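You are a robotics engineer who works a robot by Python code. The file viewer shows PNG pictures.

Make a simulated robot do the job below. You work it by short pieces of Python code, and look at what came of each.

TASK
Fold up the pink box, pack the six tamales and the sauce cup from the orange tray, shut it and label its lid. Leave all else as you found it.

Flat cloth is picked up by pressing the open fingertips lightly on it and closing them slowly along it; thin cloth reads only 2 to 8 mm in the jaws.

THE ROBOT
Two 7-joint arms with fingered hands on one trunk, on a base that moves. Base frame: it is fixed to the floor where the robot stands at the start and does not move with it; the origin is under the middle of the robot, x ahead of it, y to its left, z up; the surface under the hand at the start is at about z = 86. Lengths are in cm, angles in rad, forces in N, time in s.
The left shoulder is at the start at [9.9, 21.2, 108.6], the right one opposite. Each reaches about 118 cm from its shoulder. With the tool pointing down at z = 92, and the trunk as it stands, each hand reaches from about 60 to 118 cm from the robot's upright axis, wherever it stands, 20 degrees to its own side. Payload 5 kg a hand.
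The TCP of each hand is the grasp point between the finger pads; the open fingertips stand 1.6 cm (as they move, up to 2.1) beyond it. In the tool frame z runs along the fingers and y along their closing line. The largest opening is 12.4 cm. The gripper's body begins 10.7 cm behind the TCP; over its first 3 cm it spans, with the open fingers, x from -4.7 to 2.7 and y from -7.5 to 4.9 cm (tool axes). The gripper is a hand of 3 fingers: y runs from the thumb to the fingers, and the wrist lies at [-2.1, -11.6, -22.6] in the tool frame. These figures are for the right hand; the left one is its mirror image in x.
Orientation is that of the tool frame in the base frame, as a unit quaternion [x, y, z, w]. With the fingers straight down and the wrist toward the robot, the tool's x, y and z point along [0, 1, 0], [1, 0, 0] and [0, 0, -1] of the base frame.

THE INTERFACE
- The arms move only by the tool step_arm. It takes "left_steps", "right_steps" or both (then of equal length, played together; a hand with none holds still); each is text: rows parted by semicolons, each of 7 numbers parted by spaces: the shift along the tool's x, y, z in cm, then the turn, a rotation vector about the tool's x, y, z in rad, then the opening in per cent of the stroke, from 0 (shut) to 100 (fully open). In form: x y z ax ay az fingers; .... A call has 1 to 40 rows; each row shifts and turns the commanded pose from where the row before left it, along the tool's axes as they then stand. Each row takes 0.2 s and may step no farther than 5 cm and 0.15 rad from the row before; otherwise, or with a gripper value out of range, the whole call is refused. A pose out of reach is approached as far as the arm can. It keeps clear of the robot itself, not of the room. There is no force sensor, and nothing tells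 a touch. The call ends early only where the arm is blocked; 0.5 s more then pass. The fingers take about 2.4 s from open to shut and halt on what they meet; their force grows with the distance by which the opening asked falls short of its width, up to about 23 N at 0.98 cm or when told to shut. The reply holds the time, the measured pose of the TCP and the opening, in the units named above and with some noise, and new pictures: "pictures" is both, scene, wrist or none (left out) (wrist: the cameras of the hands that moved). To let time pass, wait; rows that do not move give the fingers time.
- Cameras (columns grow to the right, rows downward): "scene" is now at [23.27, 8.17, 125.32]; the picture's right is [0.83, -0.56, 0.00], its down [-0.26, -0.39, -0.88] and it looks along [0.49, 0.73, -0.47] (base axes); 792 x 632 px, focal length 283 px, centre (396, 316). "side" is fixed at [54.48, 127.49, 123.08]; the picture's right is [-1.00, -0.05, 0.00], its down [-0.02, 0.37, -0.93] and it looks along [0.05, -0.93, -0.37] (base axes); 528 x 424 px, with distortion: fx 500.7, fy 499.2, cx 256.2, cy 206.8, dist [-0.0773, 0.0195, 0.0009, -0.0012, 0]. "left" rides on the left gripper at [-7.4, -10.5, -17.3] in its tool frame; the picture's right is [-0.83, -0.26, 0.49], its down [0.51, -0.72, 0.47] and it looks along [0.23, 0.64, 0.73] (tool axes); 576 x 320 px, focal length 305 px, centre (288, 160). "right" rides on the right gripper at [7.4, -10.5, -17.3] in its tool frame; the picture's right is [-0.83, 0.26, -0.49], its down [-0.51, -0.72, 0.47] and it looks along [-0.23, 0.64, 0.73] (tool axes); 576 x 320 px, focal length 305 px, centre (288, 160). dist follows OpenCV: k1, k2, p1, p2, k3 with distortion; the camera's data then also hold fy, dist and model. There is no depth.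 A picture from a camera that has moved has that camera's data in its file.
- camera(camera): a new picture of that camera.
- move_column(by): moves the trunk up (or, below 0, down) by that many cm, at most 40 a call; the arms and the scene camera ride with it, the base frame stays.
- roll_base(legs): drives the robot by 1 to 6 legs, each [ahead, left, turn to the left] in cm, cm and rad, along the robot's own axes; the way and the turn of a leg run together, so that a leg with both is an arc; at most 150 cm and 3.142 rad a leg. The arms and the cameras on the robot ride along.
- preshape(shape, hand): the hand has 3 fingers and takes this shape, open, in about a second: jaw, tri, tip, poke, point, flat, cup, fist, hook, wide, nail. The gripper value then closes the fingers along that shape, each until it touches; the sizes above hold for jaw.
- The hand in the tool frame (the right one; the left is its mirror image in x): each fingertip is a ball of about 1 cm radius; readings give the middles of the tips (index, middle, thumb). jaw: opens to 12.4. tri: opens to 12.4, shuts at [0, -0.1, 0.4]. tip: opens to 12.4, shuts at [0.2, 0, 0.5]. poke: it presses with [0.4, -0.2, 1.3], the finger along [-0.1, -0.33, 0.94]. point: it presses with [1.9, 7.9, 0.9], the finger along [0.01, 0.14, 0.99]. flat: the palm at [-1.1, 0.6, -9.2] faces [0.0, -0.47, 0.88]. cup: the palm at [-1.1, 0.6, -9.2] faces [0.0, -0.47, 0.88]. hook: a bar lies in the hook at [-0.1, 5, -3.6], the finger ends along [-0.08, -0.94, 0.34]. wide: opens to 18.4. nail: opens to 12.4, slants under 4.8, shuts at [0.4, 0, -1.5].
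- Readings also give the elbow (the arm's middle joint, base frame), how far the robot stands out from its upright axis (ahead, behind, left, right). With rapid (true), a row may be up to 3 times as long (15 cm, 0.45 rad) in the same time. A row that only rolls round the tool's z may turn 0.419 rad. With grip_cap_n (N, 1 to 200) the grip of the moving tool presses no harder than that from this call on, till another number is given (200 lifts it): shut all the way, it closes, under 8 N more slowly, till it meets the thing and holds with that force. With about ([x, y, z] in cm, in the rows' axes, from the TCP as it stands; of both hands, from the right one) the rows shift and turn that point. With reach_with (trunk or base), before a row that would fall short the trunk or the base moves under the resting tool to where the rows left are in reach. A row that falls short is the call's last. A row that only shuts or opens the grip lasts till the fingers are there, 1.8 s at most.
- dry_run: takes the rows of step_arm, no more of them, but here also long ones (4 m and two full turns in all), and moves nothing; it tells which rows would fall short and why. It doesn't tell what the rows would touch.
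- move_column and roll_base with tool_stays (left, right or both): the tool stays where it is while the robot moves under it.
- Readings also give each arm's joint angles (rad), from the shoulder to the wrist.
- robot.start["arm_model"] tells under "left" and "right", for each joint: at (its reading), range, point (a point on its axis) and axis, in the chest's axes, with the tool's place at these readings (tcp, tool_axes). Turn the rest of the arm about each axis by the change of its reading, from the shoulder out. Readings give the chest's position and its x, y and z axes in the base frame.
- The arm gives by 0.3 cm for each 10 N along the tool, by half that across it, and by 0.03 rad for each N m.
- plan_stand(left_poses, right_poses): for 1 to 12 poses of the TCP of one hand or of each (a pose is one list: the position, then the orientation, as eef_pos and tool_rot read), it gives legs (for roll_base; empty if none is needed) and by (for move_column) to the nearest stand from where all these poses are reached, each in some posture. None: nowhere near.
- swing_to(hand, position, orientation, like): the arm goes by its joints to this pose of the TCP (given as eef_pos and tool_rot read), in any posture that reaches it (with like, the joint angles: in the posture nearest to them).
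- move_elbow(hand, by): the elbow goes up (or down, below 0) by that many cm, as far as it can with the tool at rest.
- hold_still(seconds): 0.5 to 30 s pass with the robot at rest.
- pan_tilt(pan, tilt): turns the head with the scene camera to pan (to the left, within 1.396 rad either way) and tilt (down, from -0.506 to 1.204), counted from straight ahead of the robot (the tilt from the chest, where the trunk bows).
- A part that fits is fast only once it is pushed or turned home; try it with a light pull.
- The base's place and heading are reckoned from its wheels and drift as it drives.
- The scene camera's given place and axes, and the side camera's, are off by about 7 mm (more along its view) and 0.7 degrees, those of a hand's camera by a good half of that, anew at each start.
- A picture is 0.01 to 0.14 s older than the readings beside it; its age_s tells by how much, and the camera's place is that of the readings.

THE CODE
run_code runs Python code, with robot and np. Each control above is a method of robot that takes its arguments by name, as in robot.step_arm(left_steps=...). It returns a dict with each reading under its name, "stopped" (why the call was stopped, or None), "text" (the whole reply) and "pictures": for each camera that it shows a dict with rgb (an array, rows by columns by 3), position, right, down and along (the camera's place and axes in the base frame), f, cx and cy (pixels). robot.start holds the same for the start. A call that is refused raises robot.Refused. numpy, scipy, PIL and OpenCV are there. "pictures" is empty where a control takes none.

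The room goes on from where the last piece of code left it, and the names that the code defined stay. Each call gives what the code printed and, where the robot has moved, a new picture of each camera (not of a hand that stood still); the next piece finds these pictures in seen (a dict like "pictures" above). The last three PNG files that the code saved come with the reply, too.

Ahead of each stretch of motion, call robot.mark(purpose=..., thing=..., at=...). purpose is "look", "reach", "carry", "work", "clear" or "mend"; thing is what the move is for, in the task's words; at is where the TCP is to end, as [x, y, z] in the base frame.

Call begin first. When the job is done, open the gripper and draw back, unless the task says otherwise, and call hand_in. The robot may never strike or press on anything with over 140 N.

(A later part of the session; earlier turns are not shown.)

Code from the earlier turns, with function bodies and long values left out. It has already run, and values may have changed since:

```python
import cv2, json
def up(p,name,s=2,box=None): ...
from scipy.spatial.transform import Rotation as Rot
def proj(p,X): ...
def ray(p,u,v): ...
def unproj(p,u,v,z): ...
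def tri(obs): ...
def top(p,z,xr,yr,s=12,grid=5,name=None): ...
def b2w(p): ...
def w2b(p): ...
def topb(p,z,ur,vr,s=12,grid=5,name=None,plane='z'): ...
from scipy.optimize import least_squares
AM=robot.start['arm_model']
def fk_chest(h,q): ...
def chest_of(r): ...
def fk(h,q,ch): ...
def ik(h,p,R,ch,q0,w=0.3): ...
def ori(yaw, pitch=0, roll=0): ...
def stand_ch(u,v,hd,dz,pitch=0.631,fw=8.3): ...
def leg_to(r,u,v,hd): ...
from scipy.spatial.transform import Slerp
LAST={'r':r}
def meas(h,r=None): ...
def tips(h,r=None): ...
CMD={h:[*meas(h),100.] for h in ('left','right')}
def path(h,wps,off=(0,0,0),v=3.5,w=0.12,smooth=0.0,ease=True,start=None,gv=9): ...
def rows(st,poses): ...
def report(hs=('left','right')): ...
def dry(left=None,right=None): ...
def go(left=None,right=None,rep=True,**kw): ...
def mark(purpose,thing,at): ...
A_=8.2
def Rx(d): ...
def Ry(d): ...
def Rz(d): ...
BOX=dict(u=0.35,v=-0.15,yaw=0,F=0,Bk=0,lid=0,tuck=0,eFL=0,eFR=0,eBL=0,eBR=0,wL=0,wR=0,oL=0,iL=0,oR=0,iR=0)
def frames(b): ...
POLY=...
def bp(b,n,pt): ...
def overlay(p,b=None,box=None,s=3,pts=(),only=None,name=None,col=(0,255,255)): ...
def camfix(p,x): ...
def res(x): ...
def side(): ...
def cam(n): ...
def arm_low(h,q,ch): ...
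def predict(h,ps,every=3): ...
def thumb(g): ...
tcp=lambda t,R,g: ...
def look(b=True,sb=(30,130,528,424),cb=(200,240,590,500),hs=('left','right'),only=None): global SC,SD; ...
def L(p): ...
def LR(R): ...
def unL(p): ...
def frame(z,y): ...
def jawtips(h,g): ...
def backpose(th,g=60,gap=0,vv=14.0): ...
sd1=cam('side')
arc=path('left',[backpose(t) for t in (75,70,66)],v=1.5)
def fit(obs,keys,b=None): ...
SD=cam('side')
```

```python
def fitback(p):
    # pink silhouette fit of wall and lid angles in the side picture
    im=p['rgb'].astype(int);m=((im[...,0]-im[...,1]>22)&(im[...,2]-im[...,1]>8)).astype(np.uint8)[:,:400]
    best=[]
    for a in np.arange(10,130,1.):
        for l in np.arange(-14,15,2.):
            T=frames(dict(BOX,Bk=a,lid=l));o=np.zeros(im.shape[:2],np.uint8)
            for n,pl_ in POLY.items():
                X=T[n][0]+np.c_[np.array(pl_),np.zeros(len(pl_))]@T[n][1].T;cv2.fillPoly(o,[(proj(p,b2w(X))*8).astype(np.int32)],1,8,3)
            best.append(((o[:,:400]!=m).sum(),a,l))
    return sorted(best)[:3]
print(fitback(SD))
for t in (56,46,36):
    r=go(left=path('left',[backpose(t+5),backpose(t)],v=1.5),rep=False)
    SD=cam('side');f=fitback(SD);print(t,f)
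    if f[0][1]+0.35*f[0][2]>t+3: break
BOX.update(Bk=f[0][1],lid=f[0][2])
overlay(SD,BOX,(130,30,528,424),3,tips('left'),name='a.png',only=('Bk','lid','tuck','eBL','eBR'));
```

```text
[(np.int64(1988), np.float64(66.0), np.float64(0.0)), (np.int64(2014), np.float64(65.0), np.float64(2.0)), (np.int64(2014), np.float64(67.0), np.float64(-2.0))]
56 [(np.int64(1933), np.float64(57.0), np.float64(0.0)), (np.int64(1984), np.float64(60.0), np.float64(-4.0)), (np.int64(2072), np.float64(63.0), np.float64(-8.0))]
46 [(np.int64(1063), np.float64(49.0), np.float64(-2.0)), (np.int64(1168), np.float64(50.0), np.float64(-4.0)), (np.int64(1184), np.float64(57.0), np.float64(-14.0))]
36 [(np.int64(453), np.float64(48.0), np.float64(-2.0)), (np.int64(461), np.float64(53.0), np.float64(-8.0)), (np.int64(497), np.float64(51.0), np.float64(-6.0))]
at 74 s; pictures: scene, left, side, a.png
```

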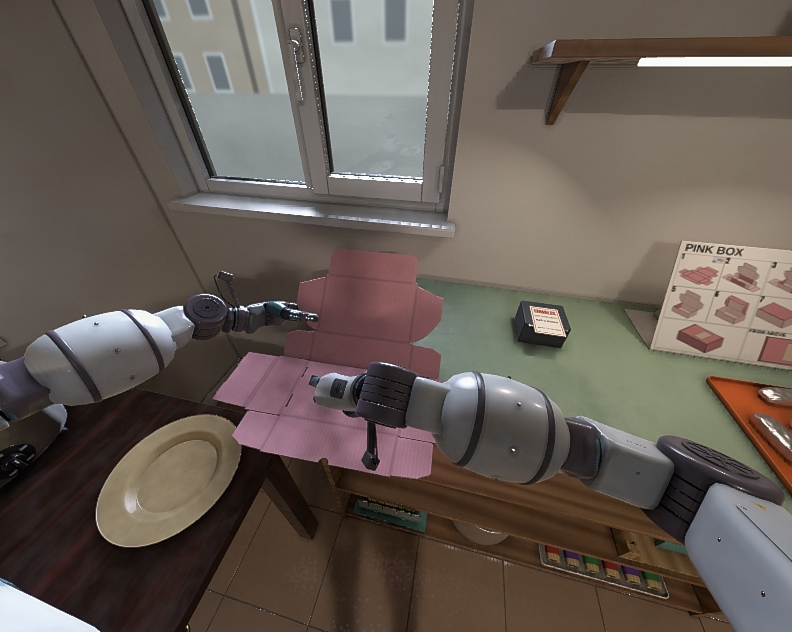

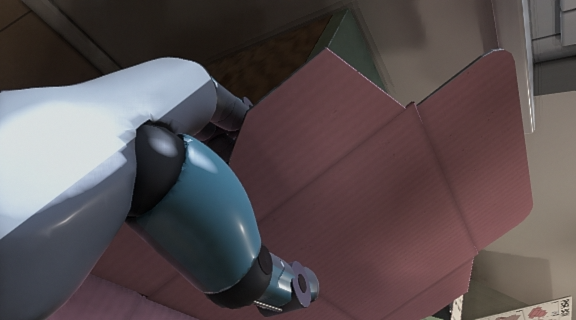

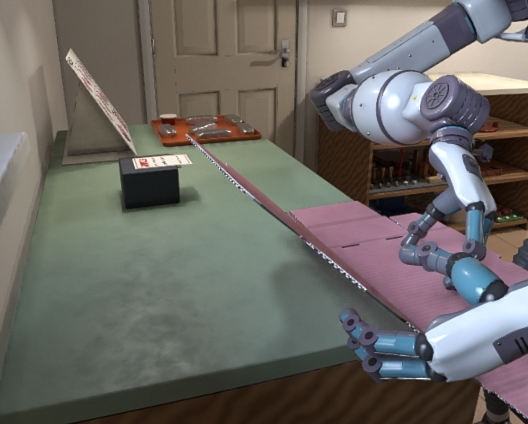

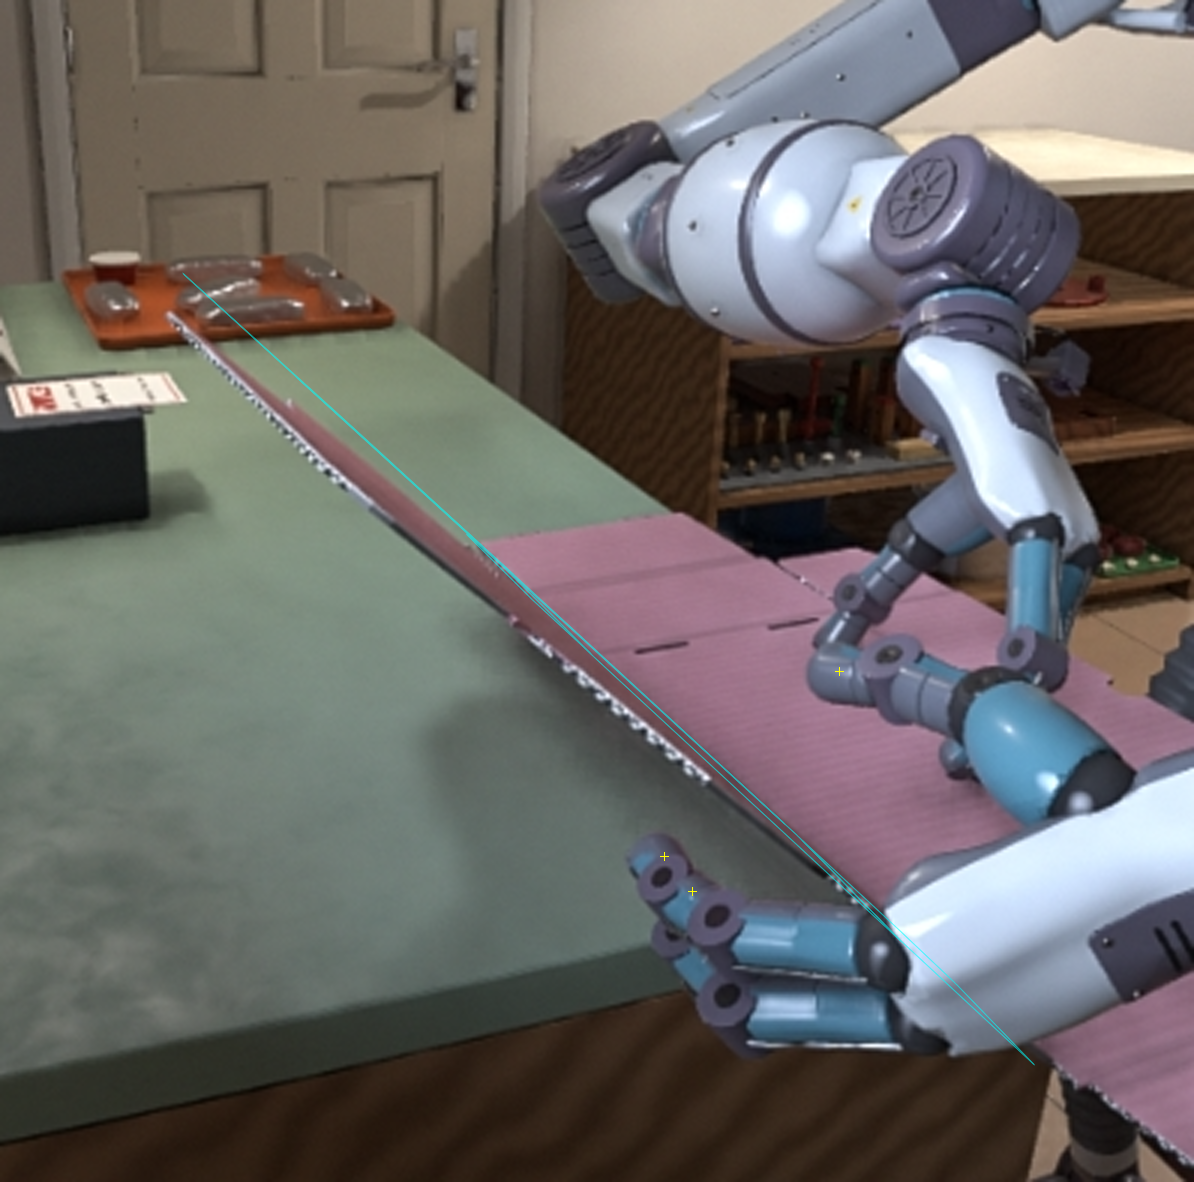

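```python
def backpose(th,g=60,gap=0,vv=14.0):
    psi=np.radians(np.interp(th,[0,110,140],[55,0,-3]));t=np.radians(th)
    R=Ry(np.degrees(psi))@Rz(np.interp(th,[0,100,140],[12,12,4]))@frame((0,-1,0),(1,0,0))
    e=np.array([np.cos(t),0,np.sin(t)]);n=np.array([-np.sin(t),0,np.cos(t)])
    f=jawtips('left',g)[:2]@R.T
    p=np.array([A_,0,0.15])+e*(12.3-(f@e).mean())+n*(-1.15-gap-(f@n).max())+np.array([0,vv-f[:,1].mean(),0])
    return L(p),LR(R),g
pR,RR,_=CMD['right'];ft=np.array(LAST['r']['right_fingertips'])
ci=pR+RR@ft[0];ct=pR+RR@ft[2];ax=(ci-ct)/np.linalg.norm(ci-ct)
Rn=Rot.from_rotvec(-ax*np.radians(22)).as_matrix()@RR;print(Rn[:,2])
pr=path('right',[(ct+[-0.35,0,0.2],Rn)],off=ft[2],w=0.05)
arc=path('left',[backpose(t) for t in range(40,141,5)],v=2.2)
print(len(pr),len(arc));predict('right',pr,8);predict('left',arc,6)
mark('work','pink box back wall',backpose(140)[0])
r=go(left=arc+[arc[-1]]*6,right=pr)
BOX.update(Bk=138,lid=0)
look(True,sb=(230,0,528,424),cb=(150,230,520,520),only=('Bk','lid','tuck','eBL','eBR','floor'))
```

```text
[ 0.77  0.01 -0.64]
10 13
0 [-12.6  16.3   1.3] [ 1.34  0.35 -1.45  2.07  0.45 -1.1   0.05] e 0.00 m 0.45 bulb,elb,wr [-23.  18.  24.] [-23. -40.  16.] [-22.   4.  21.]
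8 [-13.1  16.3   1.5] [ 1.27  0.34 -1.55  2.13 -0.02 -1.14  0.05] e 0.00 m 0.38 bulb,elb,wr [-31.  18.  19.] [-25. -39.  12.] [-29.   4.  17.]
9 [-13.2  16.3   1.5] [ 1.26  0.34 -1.55  2.14 -0.04 -1.14  0.05] e 0.00 m 0.38 bulb,elb,wr [-32.  18.  19.] [-25. -39.  12.] [-30.   4.  17.]
0 [ 4.7 32.2  9.8] [ 0.68  1.25 -0.54  1.71  2.19 -0.51  0.89] e 0.00 m 0.67 bulb,elb,wr [-24.  55.  20.] [-53.  60.  27.] [-11.  51.  17.]
6 [-5.7 31.6 13.6] [ 0.02  0.99  0.19  1.93  2.34 -0.48  0.28] e 0.00 m 0.52 bulb,elb,wr [-37.  53.  14.] [-67.  56.  17.] [-23.  50.  14.]
12 [-15.   31.7   9.7] [-0.06  0.72  0.35  1.88  2.41 -0.84 -0.07] e 0.00 m 0.45 bulb,elb,wr [-43.  52.   7.] [-73.  48.  10.] [-29.  53.   7.]
left tcp [-15.01  31.48   9.78] err [-0.   -0.25  0.06] rot err [ 0.19 -0.27 -0.07] w 7.44 elbow [-73.  49.  11.] q [-0.08  0.76  0.33  1.89  2.46 -0.81 -0.12]
   tips [[-10.38, 31.55, 10.87], [-10.19, 31.68, 8.46], [-19.69, 30.47, 9.52]]
right tcp [-13.23  16.1    1.88] err [-0.05 -0.2   0.4 ] rot err [-0.25 -0.13 -0.01] w 11.0 elbow [-25. -39.  12.] q [ 1.26  0.34 -1.55  2.15 -0.04 -1.16  0.05]
   tips [[-13.1, 22.34, 1.25], [-11.54, 23.2, 3.21], [-13.38, 9.2, 1.4]]
at 78 s; pictures: scene, right, left, side, a.png, b.png
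```

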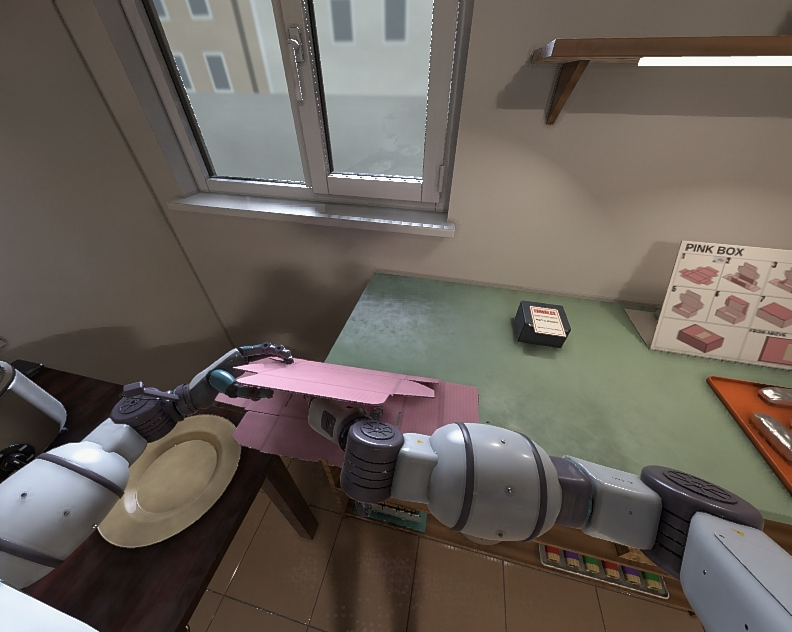

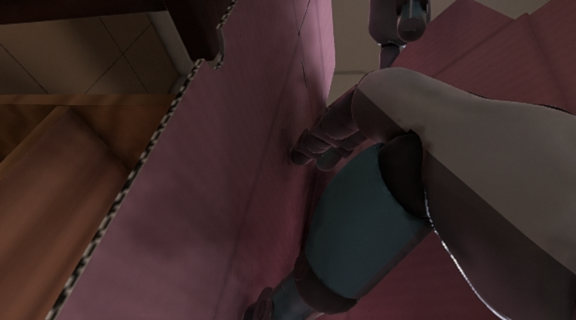

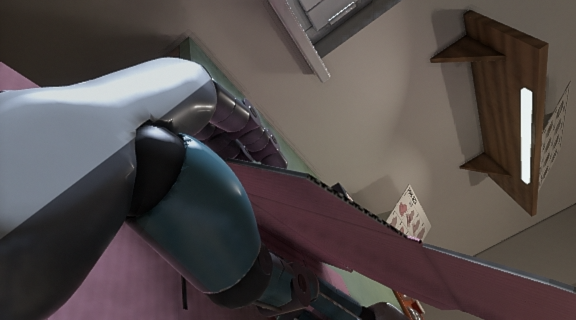

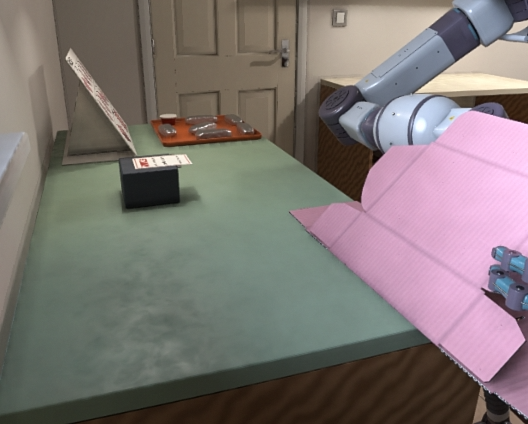

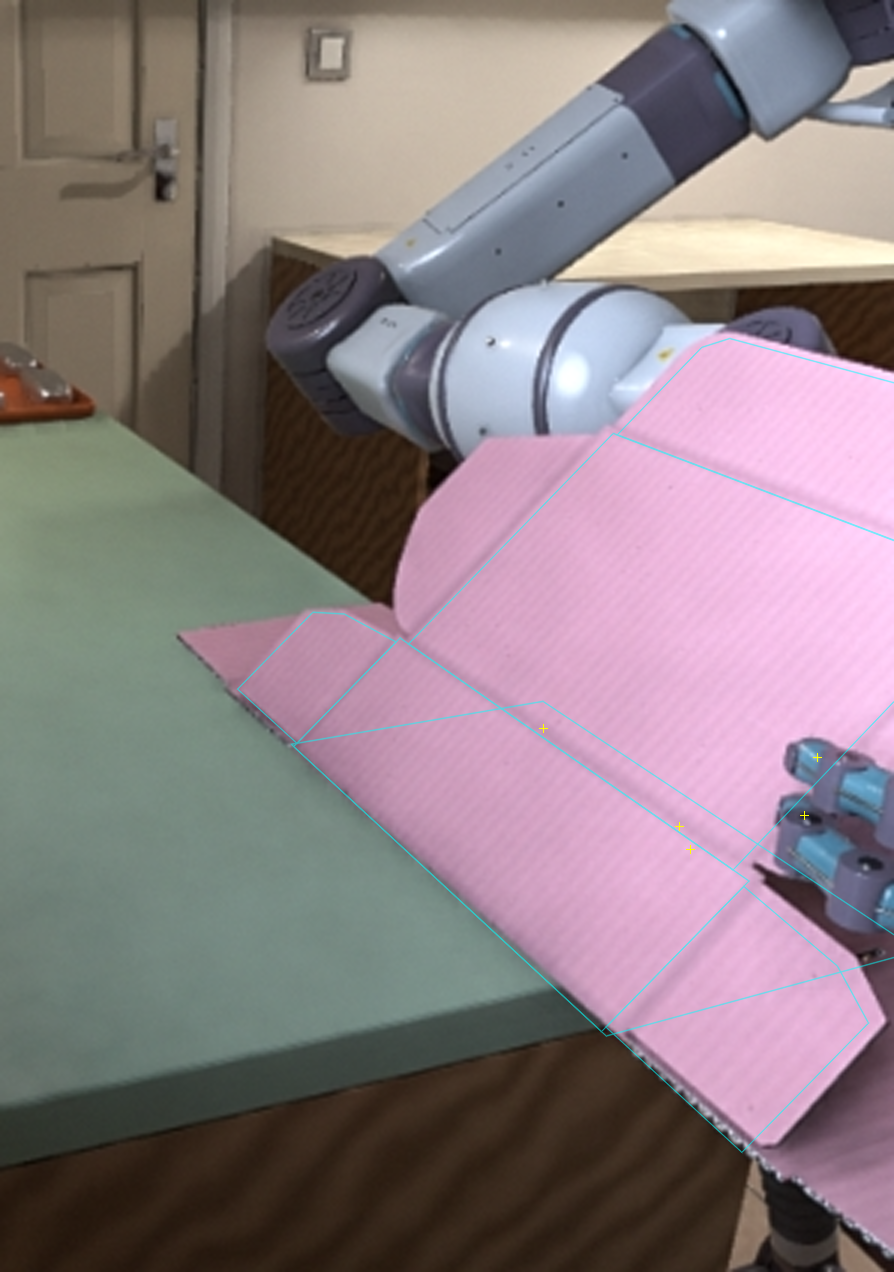

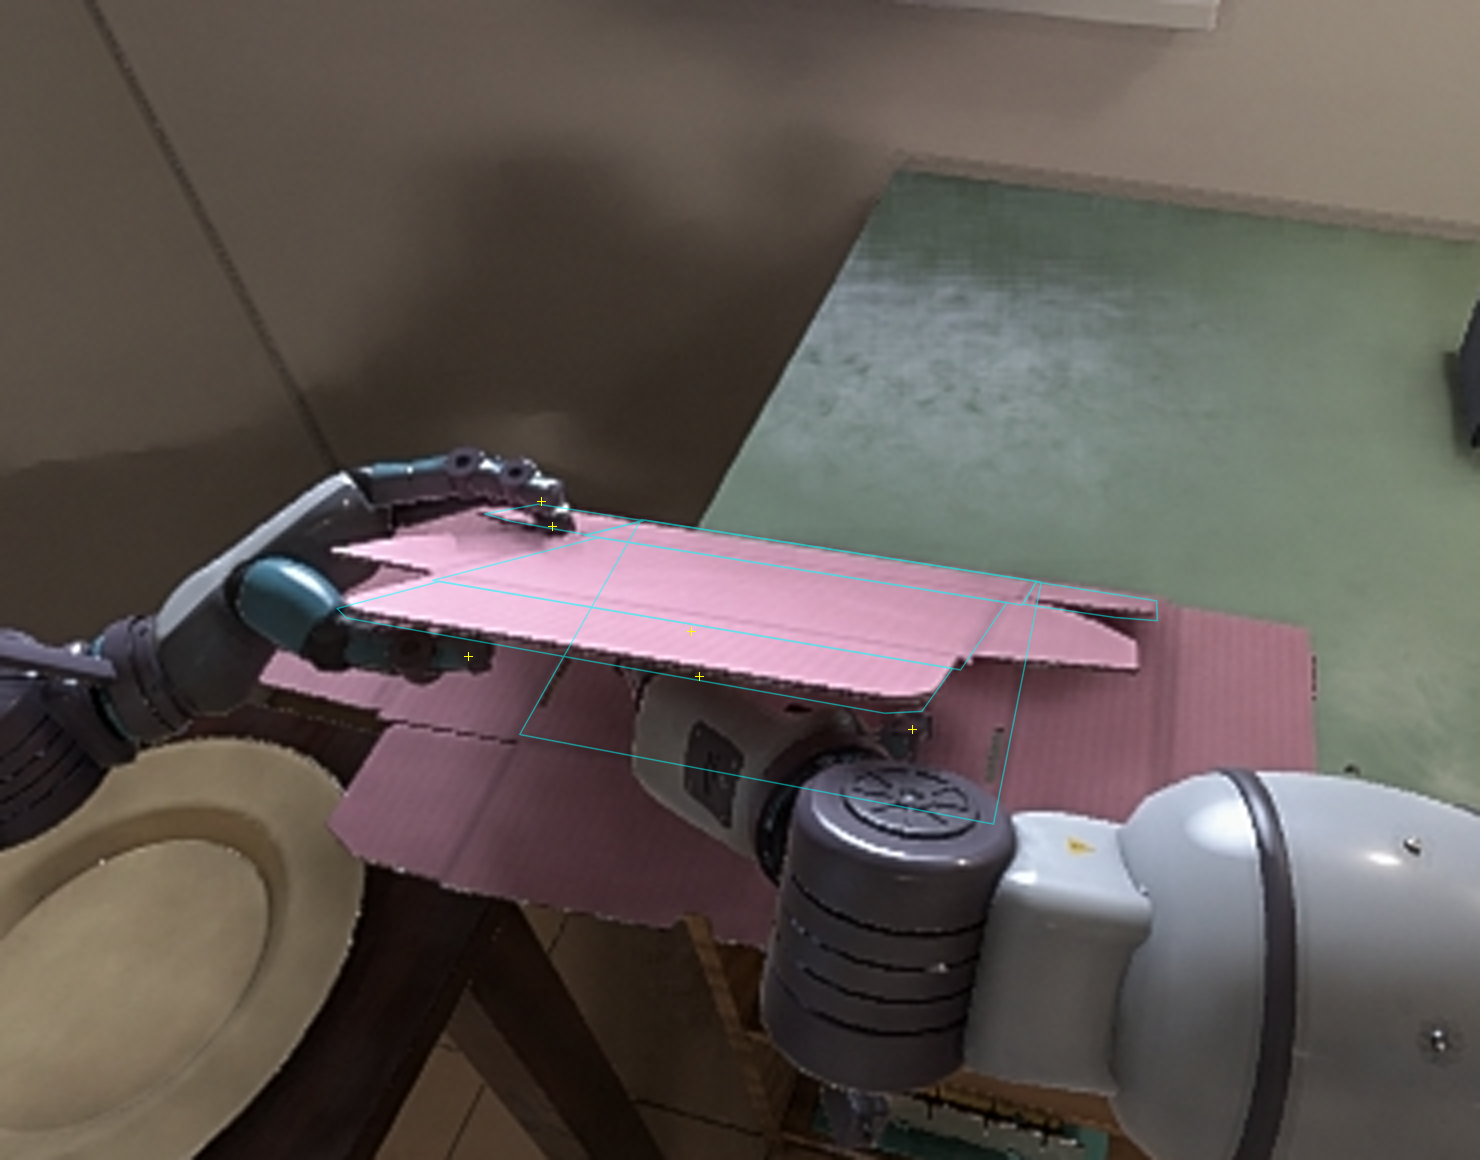

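```python
def fitback(p,rng=(40,130)):
    im=p['rgb'].astype(int);m=((im[...,0]-im[...,1]>18)&(im[...,2]-im[...,1]>6)).astype(np.uint8)[:230]
    best=[]
    for a in np.arange(*rng,1.):
        T=frames(dict(BOX,Bk=a,lid=0));o=np.zeros(im.shape[:2],np.uint8)
        for n,pl_ in POLY.items():
            X=T[n][0]+np.c_[np.array(pl_),np.zeros(len(pl_))]@T[n][1].T;cv2.fillPoly(o,[(proj(p,b2w(X))*8).astype(np.int32)],1,8,3)
        best.append((int((o[:230]!=m).sum()),float(a)))
    return sorted(best)[0]
mark('clear','pink box back wall',backpose(80)[0])
cur=140
for t in (85,70,55):
    r=go(left=path('left',[backpose(a) for a in range(cur-5,t-1,-5)],v=2.2),rep=False);cur=t
    SD=cam('side');f=fitback(SD);print(t,f)
    if f[1]>t+2: break
BOX.update(Bk=f[1],lid=0)
overlay(SD,BOX,(130,30,528,424),3,tips('left'),name='a.png',only=('Bk','lid','tuck','eBL','eBR'));
```

```text
85 (1323, 85.0)
70 (1180, 72.0)
55 (1010, 57.0)
at 83 s; pictures: scene, left, side, a.png
```

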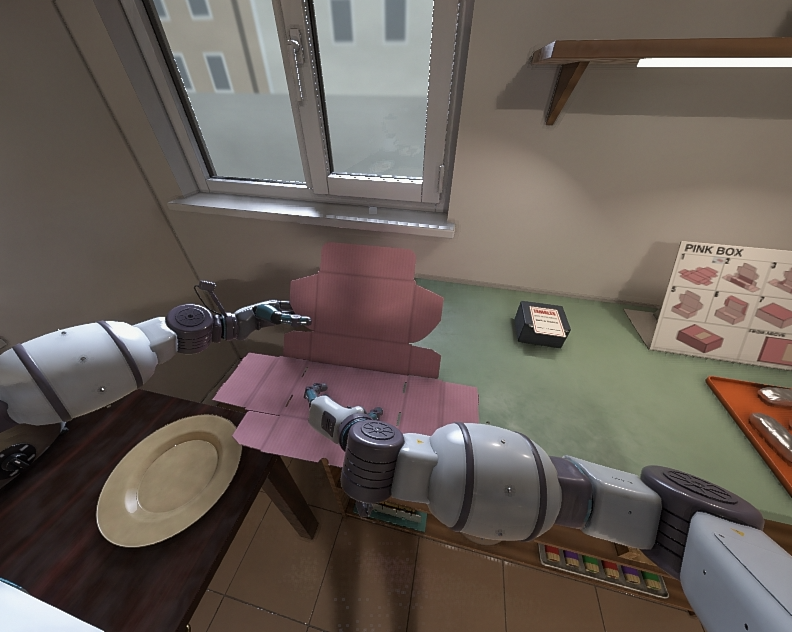

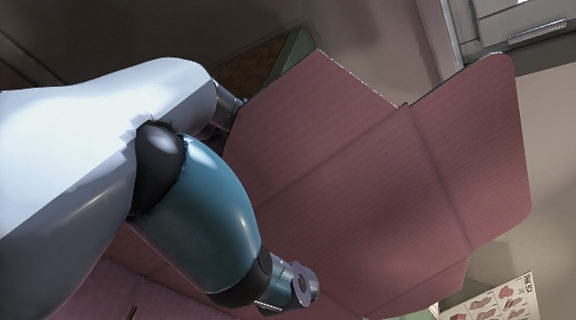

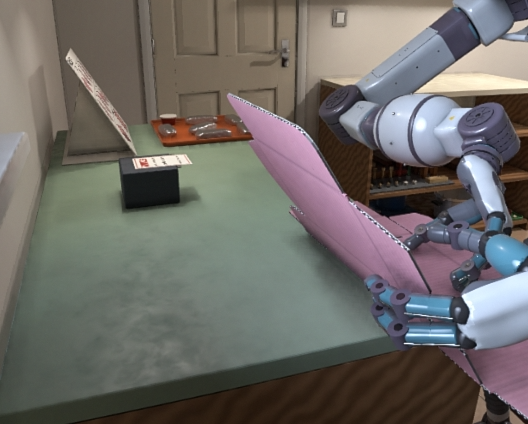

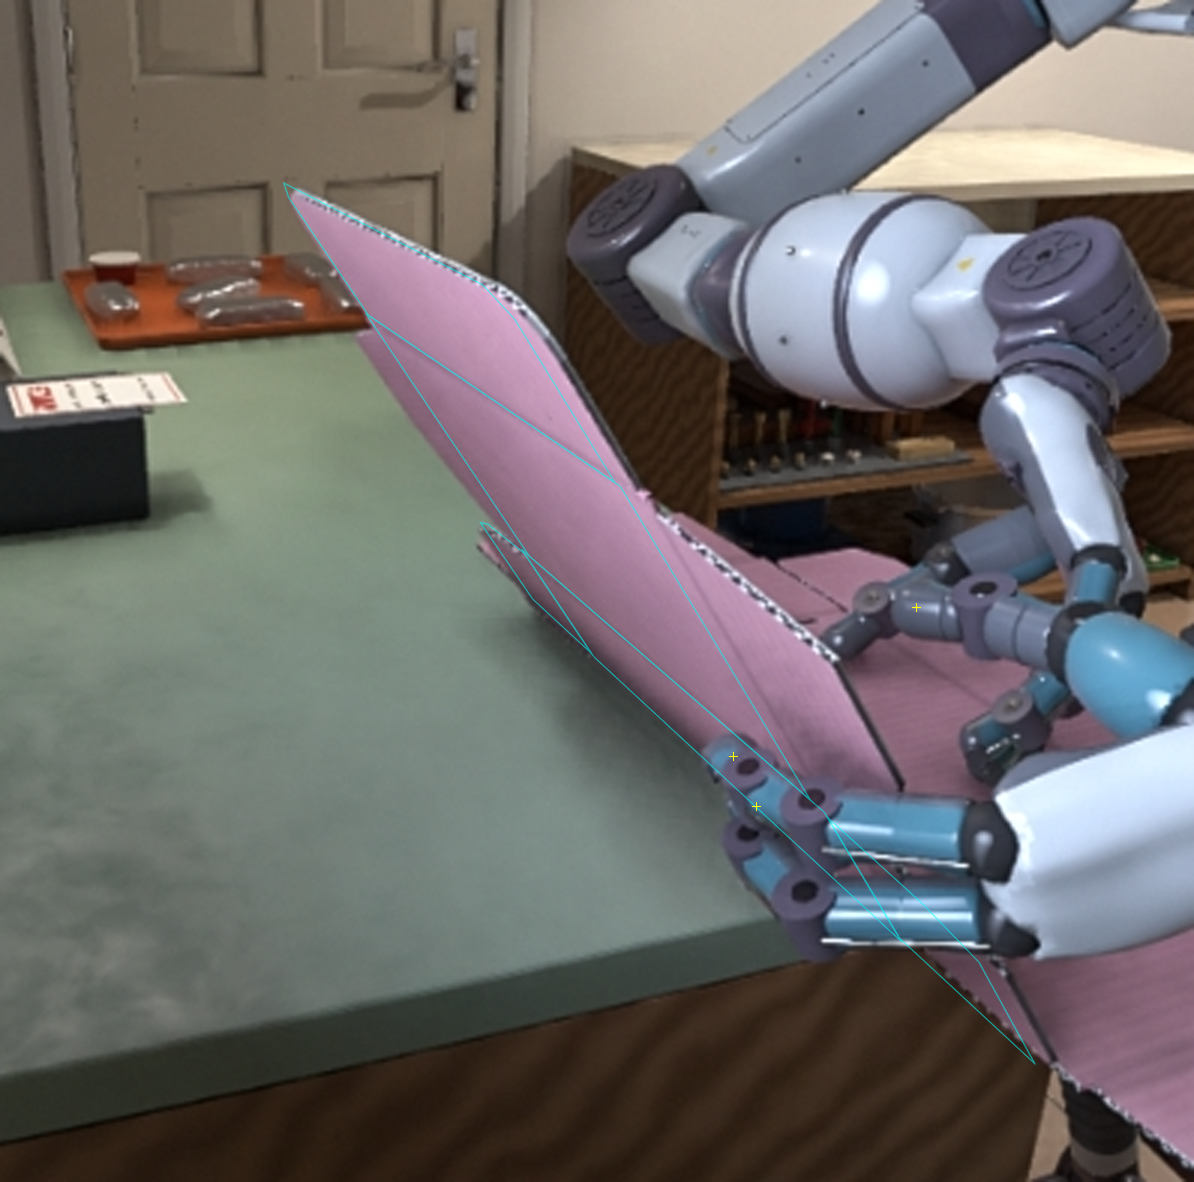

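```python
pl=path('left',[backpose(46),backpose(42,vv=18),backpose(42,vv=25)],v=2.2,smooth=0.5)
mark('clear','pink box back wall',pl[-1][0])
r=go(left=pl)
SD=cam('side');f=fitback(SD,(30,70));print(f)
BOX.update(Bk=f[1],lid=0)
overlay(SD,BOX,(130,30,528,424),3,tips('left'),name='a.png',only=('Bk','lid','tuck','eBL','eBR'));
```

```text
left tcp [ 3.78 43.17 10.2 ] err [ 0.15  0.01 -0.04] rot err [ 0.02 -0.09 -0.1 ] w 7.49 elbow [-55.  61.  28.] q [ 0.56  1.28 -0.38  1.52  2.43 -0.69  0.6 ]
   tips [[8.07, 43.89, 8.28], [6.76, 43.93, 6.25], [0.07, 41.57, 12.76]]
(999, 57.0)
at 85 s; pictures: scene, left, side, a.png
```

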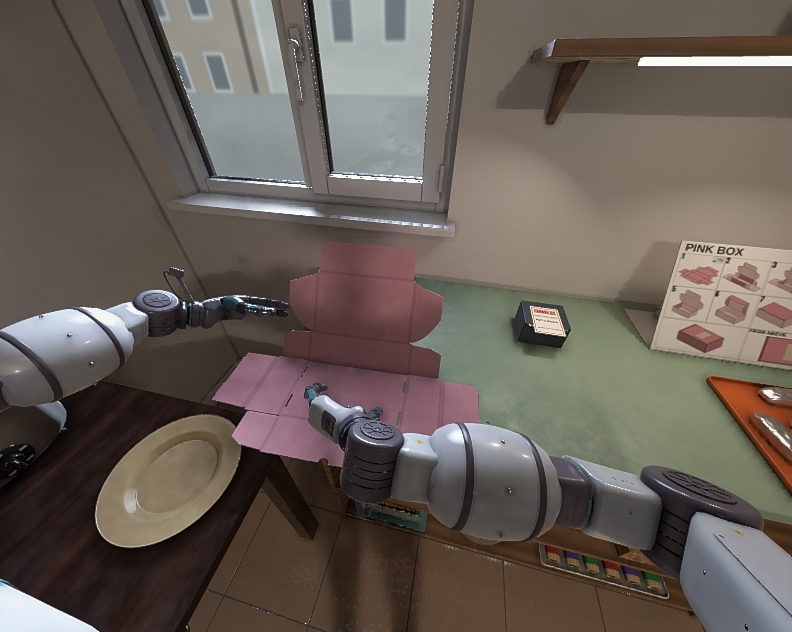

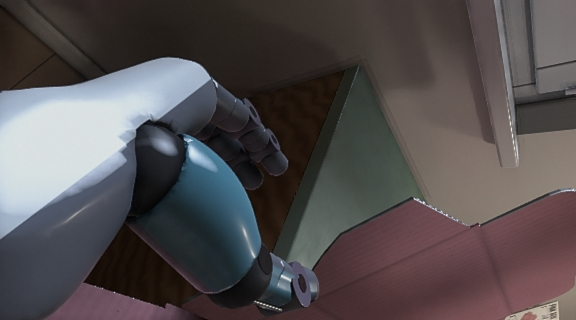

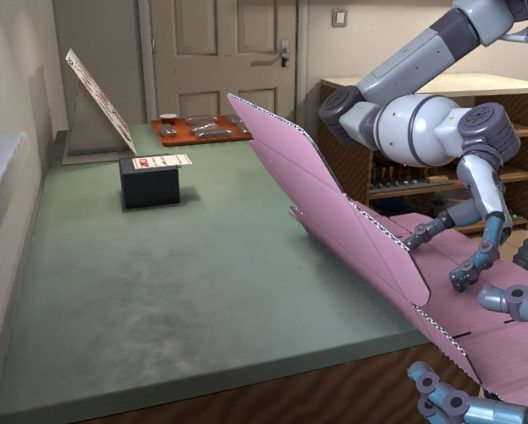

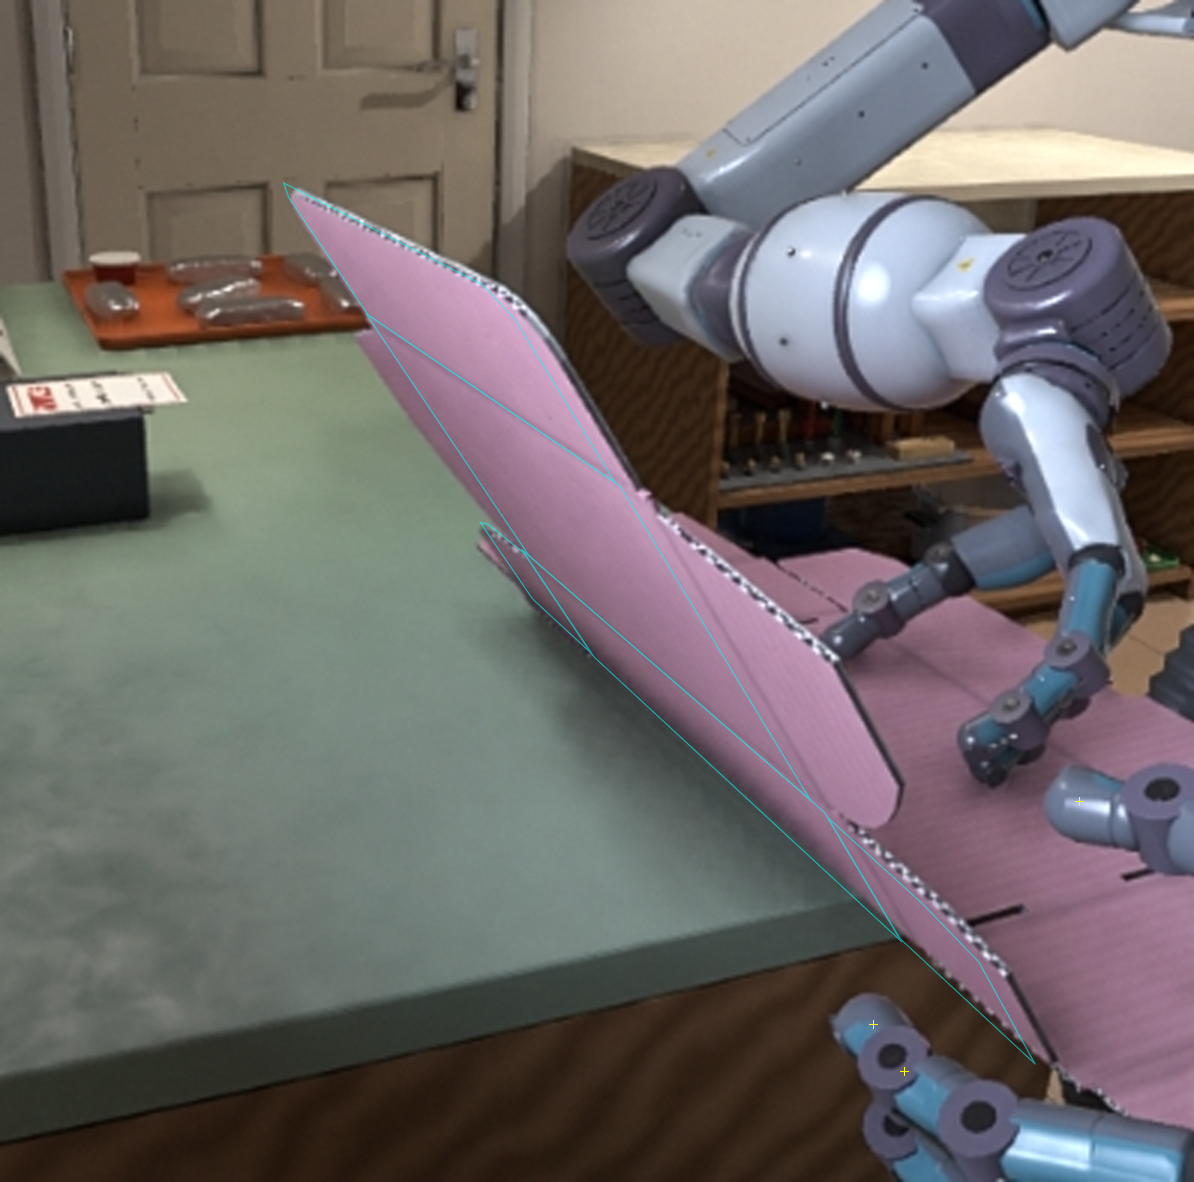

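```python
def backpush(th,gap=0,vv=None,r=9.6):
    t=np.radians(th);th2=np.radians(np.interp(th,[57,100,178],[72,100,165]));a=np.radians(np.interp(th,[57,120,178],[31,36,46]))
    n2=np.array([-np.sin(th2),0,np.cos(th2)]);Vv=np.array([0,1.,0])
    R=frame(-Vv*np.cos(a)+n2*np.sin(a),-n2)
    e=np.array([np.cos(t),0,np.sin(t)]);n=np.array([-np.sin(t),0,np.cos(t)])
    if vv is None: vv=np.interp(th,[57,110],[11.5,8.0])
    f=R@np.array([0,-1.15,0.4])
    p=np.array([A_,0,0.15])+e*r+n*(-1.2-gap)+Vv*vv-f
    return L(p),LR(R),3
pa=backpush(57,gap=1.5,vv=23);pb=backpush(57,gap=1.0)
pl=path('left',[pa,pb],smooth=0.6,v=2.6)
arc=path('left',[backpush(t) for t in range(60,176,5)],v=2.0,start=list(pb))
predict('left',pl+arc,5)
RF=LR(ori(8,1.0,0))
pr=path('right',[(CMD['right'][0]+[0,-1,3.5],),(L((-1,-16,6)),Slerp([0,1],Rot.from_matrix([CMD['right'][1],RF]))(0.65).as_matrix()),(L((0.3,-27.6,3.4)),RF,75),(L((0.3,-27.6,2.3)),)],smooth=0.8,v=3.5)
predict('right',pr,4)
dry(pl+arc,pr)
```

```text
0 [ 3.7 43.1 10.1] [ 0.57  1.25 -0.37  1.49  2.44 -0.74  0.57] e 0.00 m 0.42 bulb,elb,wr [-25.  63.  20.] [-54.  61.  27.] [-11.  62.  17.]
5 [ 5.2 42.   7.5] [ 0.96  0.89 -0.45  0.9   2.44 -1.47  0.2 ] e 0.00 m 0.43 bulb,elb,wr [-14.  63.  10.] [-41.  52.  18.] [-1. 67.  8.]
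10 [ 6.1 34.9  6.5] [ 1.08  0.74 -0.5   0.74  2.41 -1.67  0.09] e 0.00 m 0.34 bulb,elb,wr [-8. 57.  7.] [-35.  46.  16.] [ 6. 60.  4.]
15 [ 4.6 29.5  7.8] [ 0.97  0.76 -0.47  1.    2.43 -1.52  0.1 ] e 0.00 m 0.43 bulb,elb,wr [-9. 53.  7.] [-38.  47.  14.] [ 4. 55.  5.]
20 [-3.  25.9  9.9] [ 0.78  0.8  -0.29  1.32  2.42 -1.47 -0.34] e 0.00 m 0.44 bulb,elb,wr [-14.  51.   9.] [-45.  49.  12.] [-0. 51.  9.]
25 [-8.9 25.4  6.8] [ 0.64  0.8  -0.16  1.48  2.32 -1.52 -0.85] e 0.00 m 0.49 bulb,elb,wr [-19.  51.  10.] [-49.  50.  10.] [-5. 50. 10.]
29 [-10.9  25.2   3.2] [ 0.54  0.79 -0.08  1.57  2.22 -1.51 -1.18] e 0.00 m 0.49 bulb,elb,wr [-22.  50.   9.] [-52.  49.   9.] [-8. 50. 10.]
0 [-13.1  15.9   2.4] [ 1.27  0.35 -1.54  2.16 -0.02 -1.16  0.05] e 0.00 m 0.36 bulb,elb,wr [-32.  18.  20.] [-25. -40.  13.] [-30.   4.  18.]
4 [-12.   10.8   5.3] [ 1.22  0.39 -1.4   2.23  0.03 -1.32  0.22] e 0.00 m 0.28 bulb,elb,wr [-30.  15.  26.] [-26. -42.  12.] [-29.   1.  22.]
8 [-10.4   4.8   5.8] [ 1.13  0.43 -1.22  2.26  0.11 -1.49  0.46] e 0.00 m 0.25 bulb,elb,wr [-26.  11.  30.] [-29. -43.  10.] [-26.  -2.  25.]
12 [-8.8 -3.2  4.9] [ 1.03  0.5  -1.    2.27  0.23 -1.6   0.7 ] e 0.00 m 0.24 bulb,elb,wr [-20.   4.  32.] [-33. -47.   8.] [-22.  -8.  26.]
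16 [-7.7 -9.7  2.3] [ 0.93  0.58 -0.85  2.24  0.34 -1.6   0.85] e 0.00 m 0.27 bulb,elb,wr [-14.  -2.  31.] [-37. -51.   8.] [-19. -14.  25.]
left 30 every row is in reach
left fingertips at the last pose, as now bent (base frame): [[32.5, 64.8, 92.2], [34.6, 65.8, 91.6], [28.7, 70.7, 85.7]]
right 17 every row is in reach
right fingertips at the last pose, as now bent (base frame): [[50.1, 39.9, 87.8], [52.2, 38.4, 87.9], [39.2, 32.7, 88.0]]
at 87 s; pictures: scene, side
```

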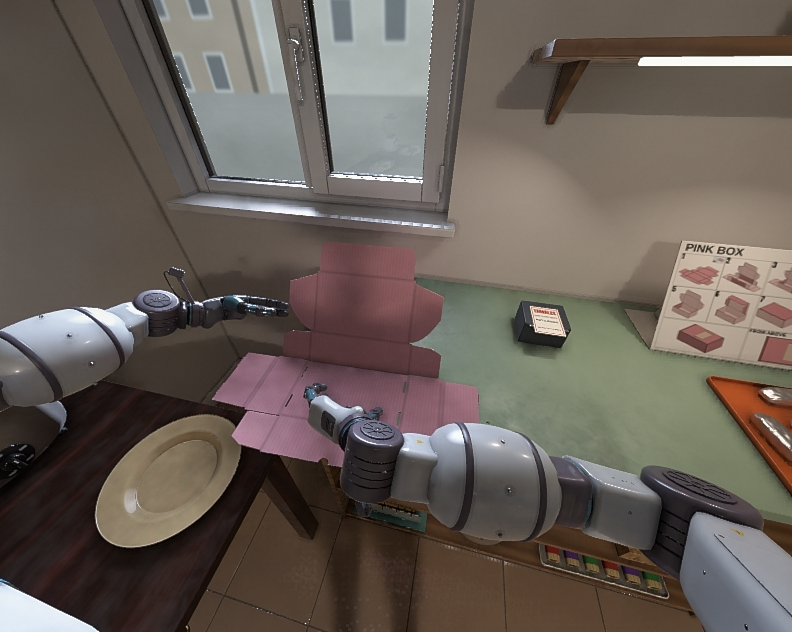

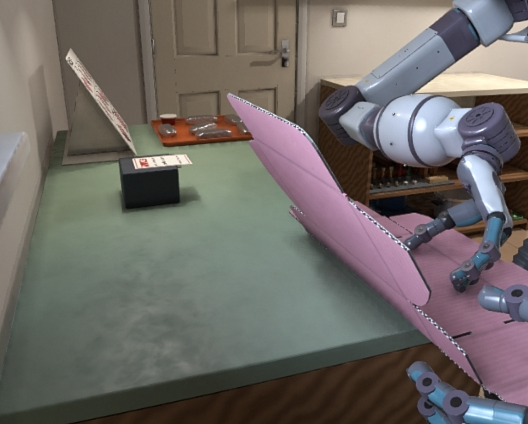

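```python
def arm_low(h,q,ch):
    p,R,pts=fk(h,q,ch);a=pts[4];m=AM[h];Rr=np.eye(3)
    for i in range(4): ax=np.array(m['axis'][i]);Rr=Rr@Rot.from_rotvec(ax/np.linalg.norm(ax)*(q[i]-m['at'][i])).as_matrix()
    d=ch[1]@Rr@np.array(m['axis'][4]);d=d*np.sign((pts[5]-a)@d);Ln=(pts[5]-a)@d
    return w2b(a+d*(Ln-14)),w2b(pts[3]),w2b(pts[5])
pr2=pr+path('right',[(L((0.3,-27.6,1.35)),)],v=0.4,start=pr[-1])
mark('reach','pink box right flap and back wall',pr2[-1][0])
r=go(left=pl,right=pr2)
look(True,sb=(180,30,528,424),cb=(150,220,520,520))
```

```text
left tcp [ 6.48 30.08  6.42] err [ 0.3   0.06 -0.21] rot err [0.21 0.   0.11] w 0.26 elbow [-36.  46.  14.] q [ 1.03  0.72 -0.47  0.88  2.39 -1.56  0.14]
   tips [[7.42, 29.24, 6.99], [6.74, 29.11, 4.68], [5.34, 30.25, 6.81]]
right tcp [-7.68 -9.75  1.76] err [-0.02 -0.06  0.41] rot err [-0.07  0.48  0.21] w 9.32 elbow [-37. -51.   8.] q [ 0.94  0.59 -0.86  2.24  0.35 -1.59  0.85]
   tips [[-2.44, -7.79, 1.21], [-1.96, -10.2, 1.24], [-13.25, -10.92, 1.3]]
at 92 s; pictures: scene, right, left, side, a.png, b.png
```

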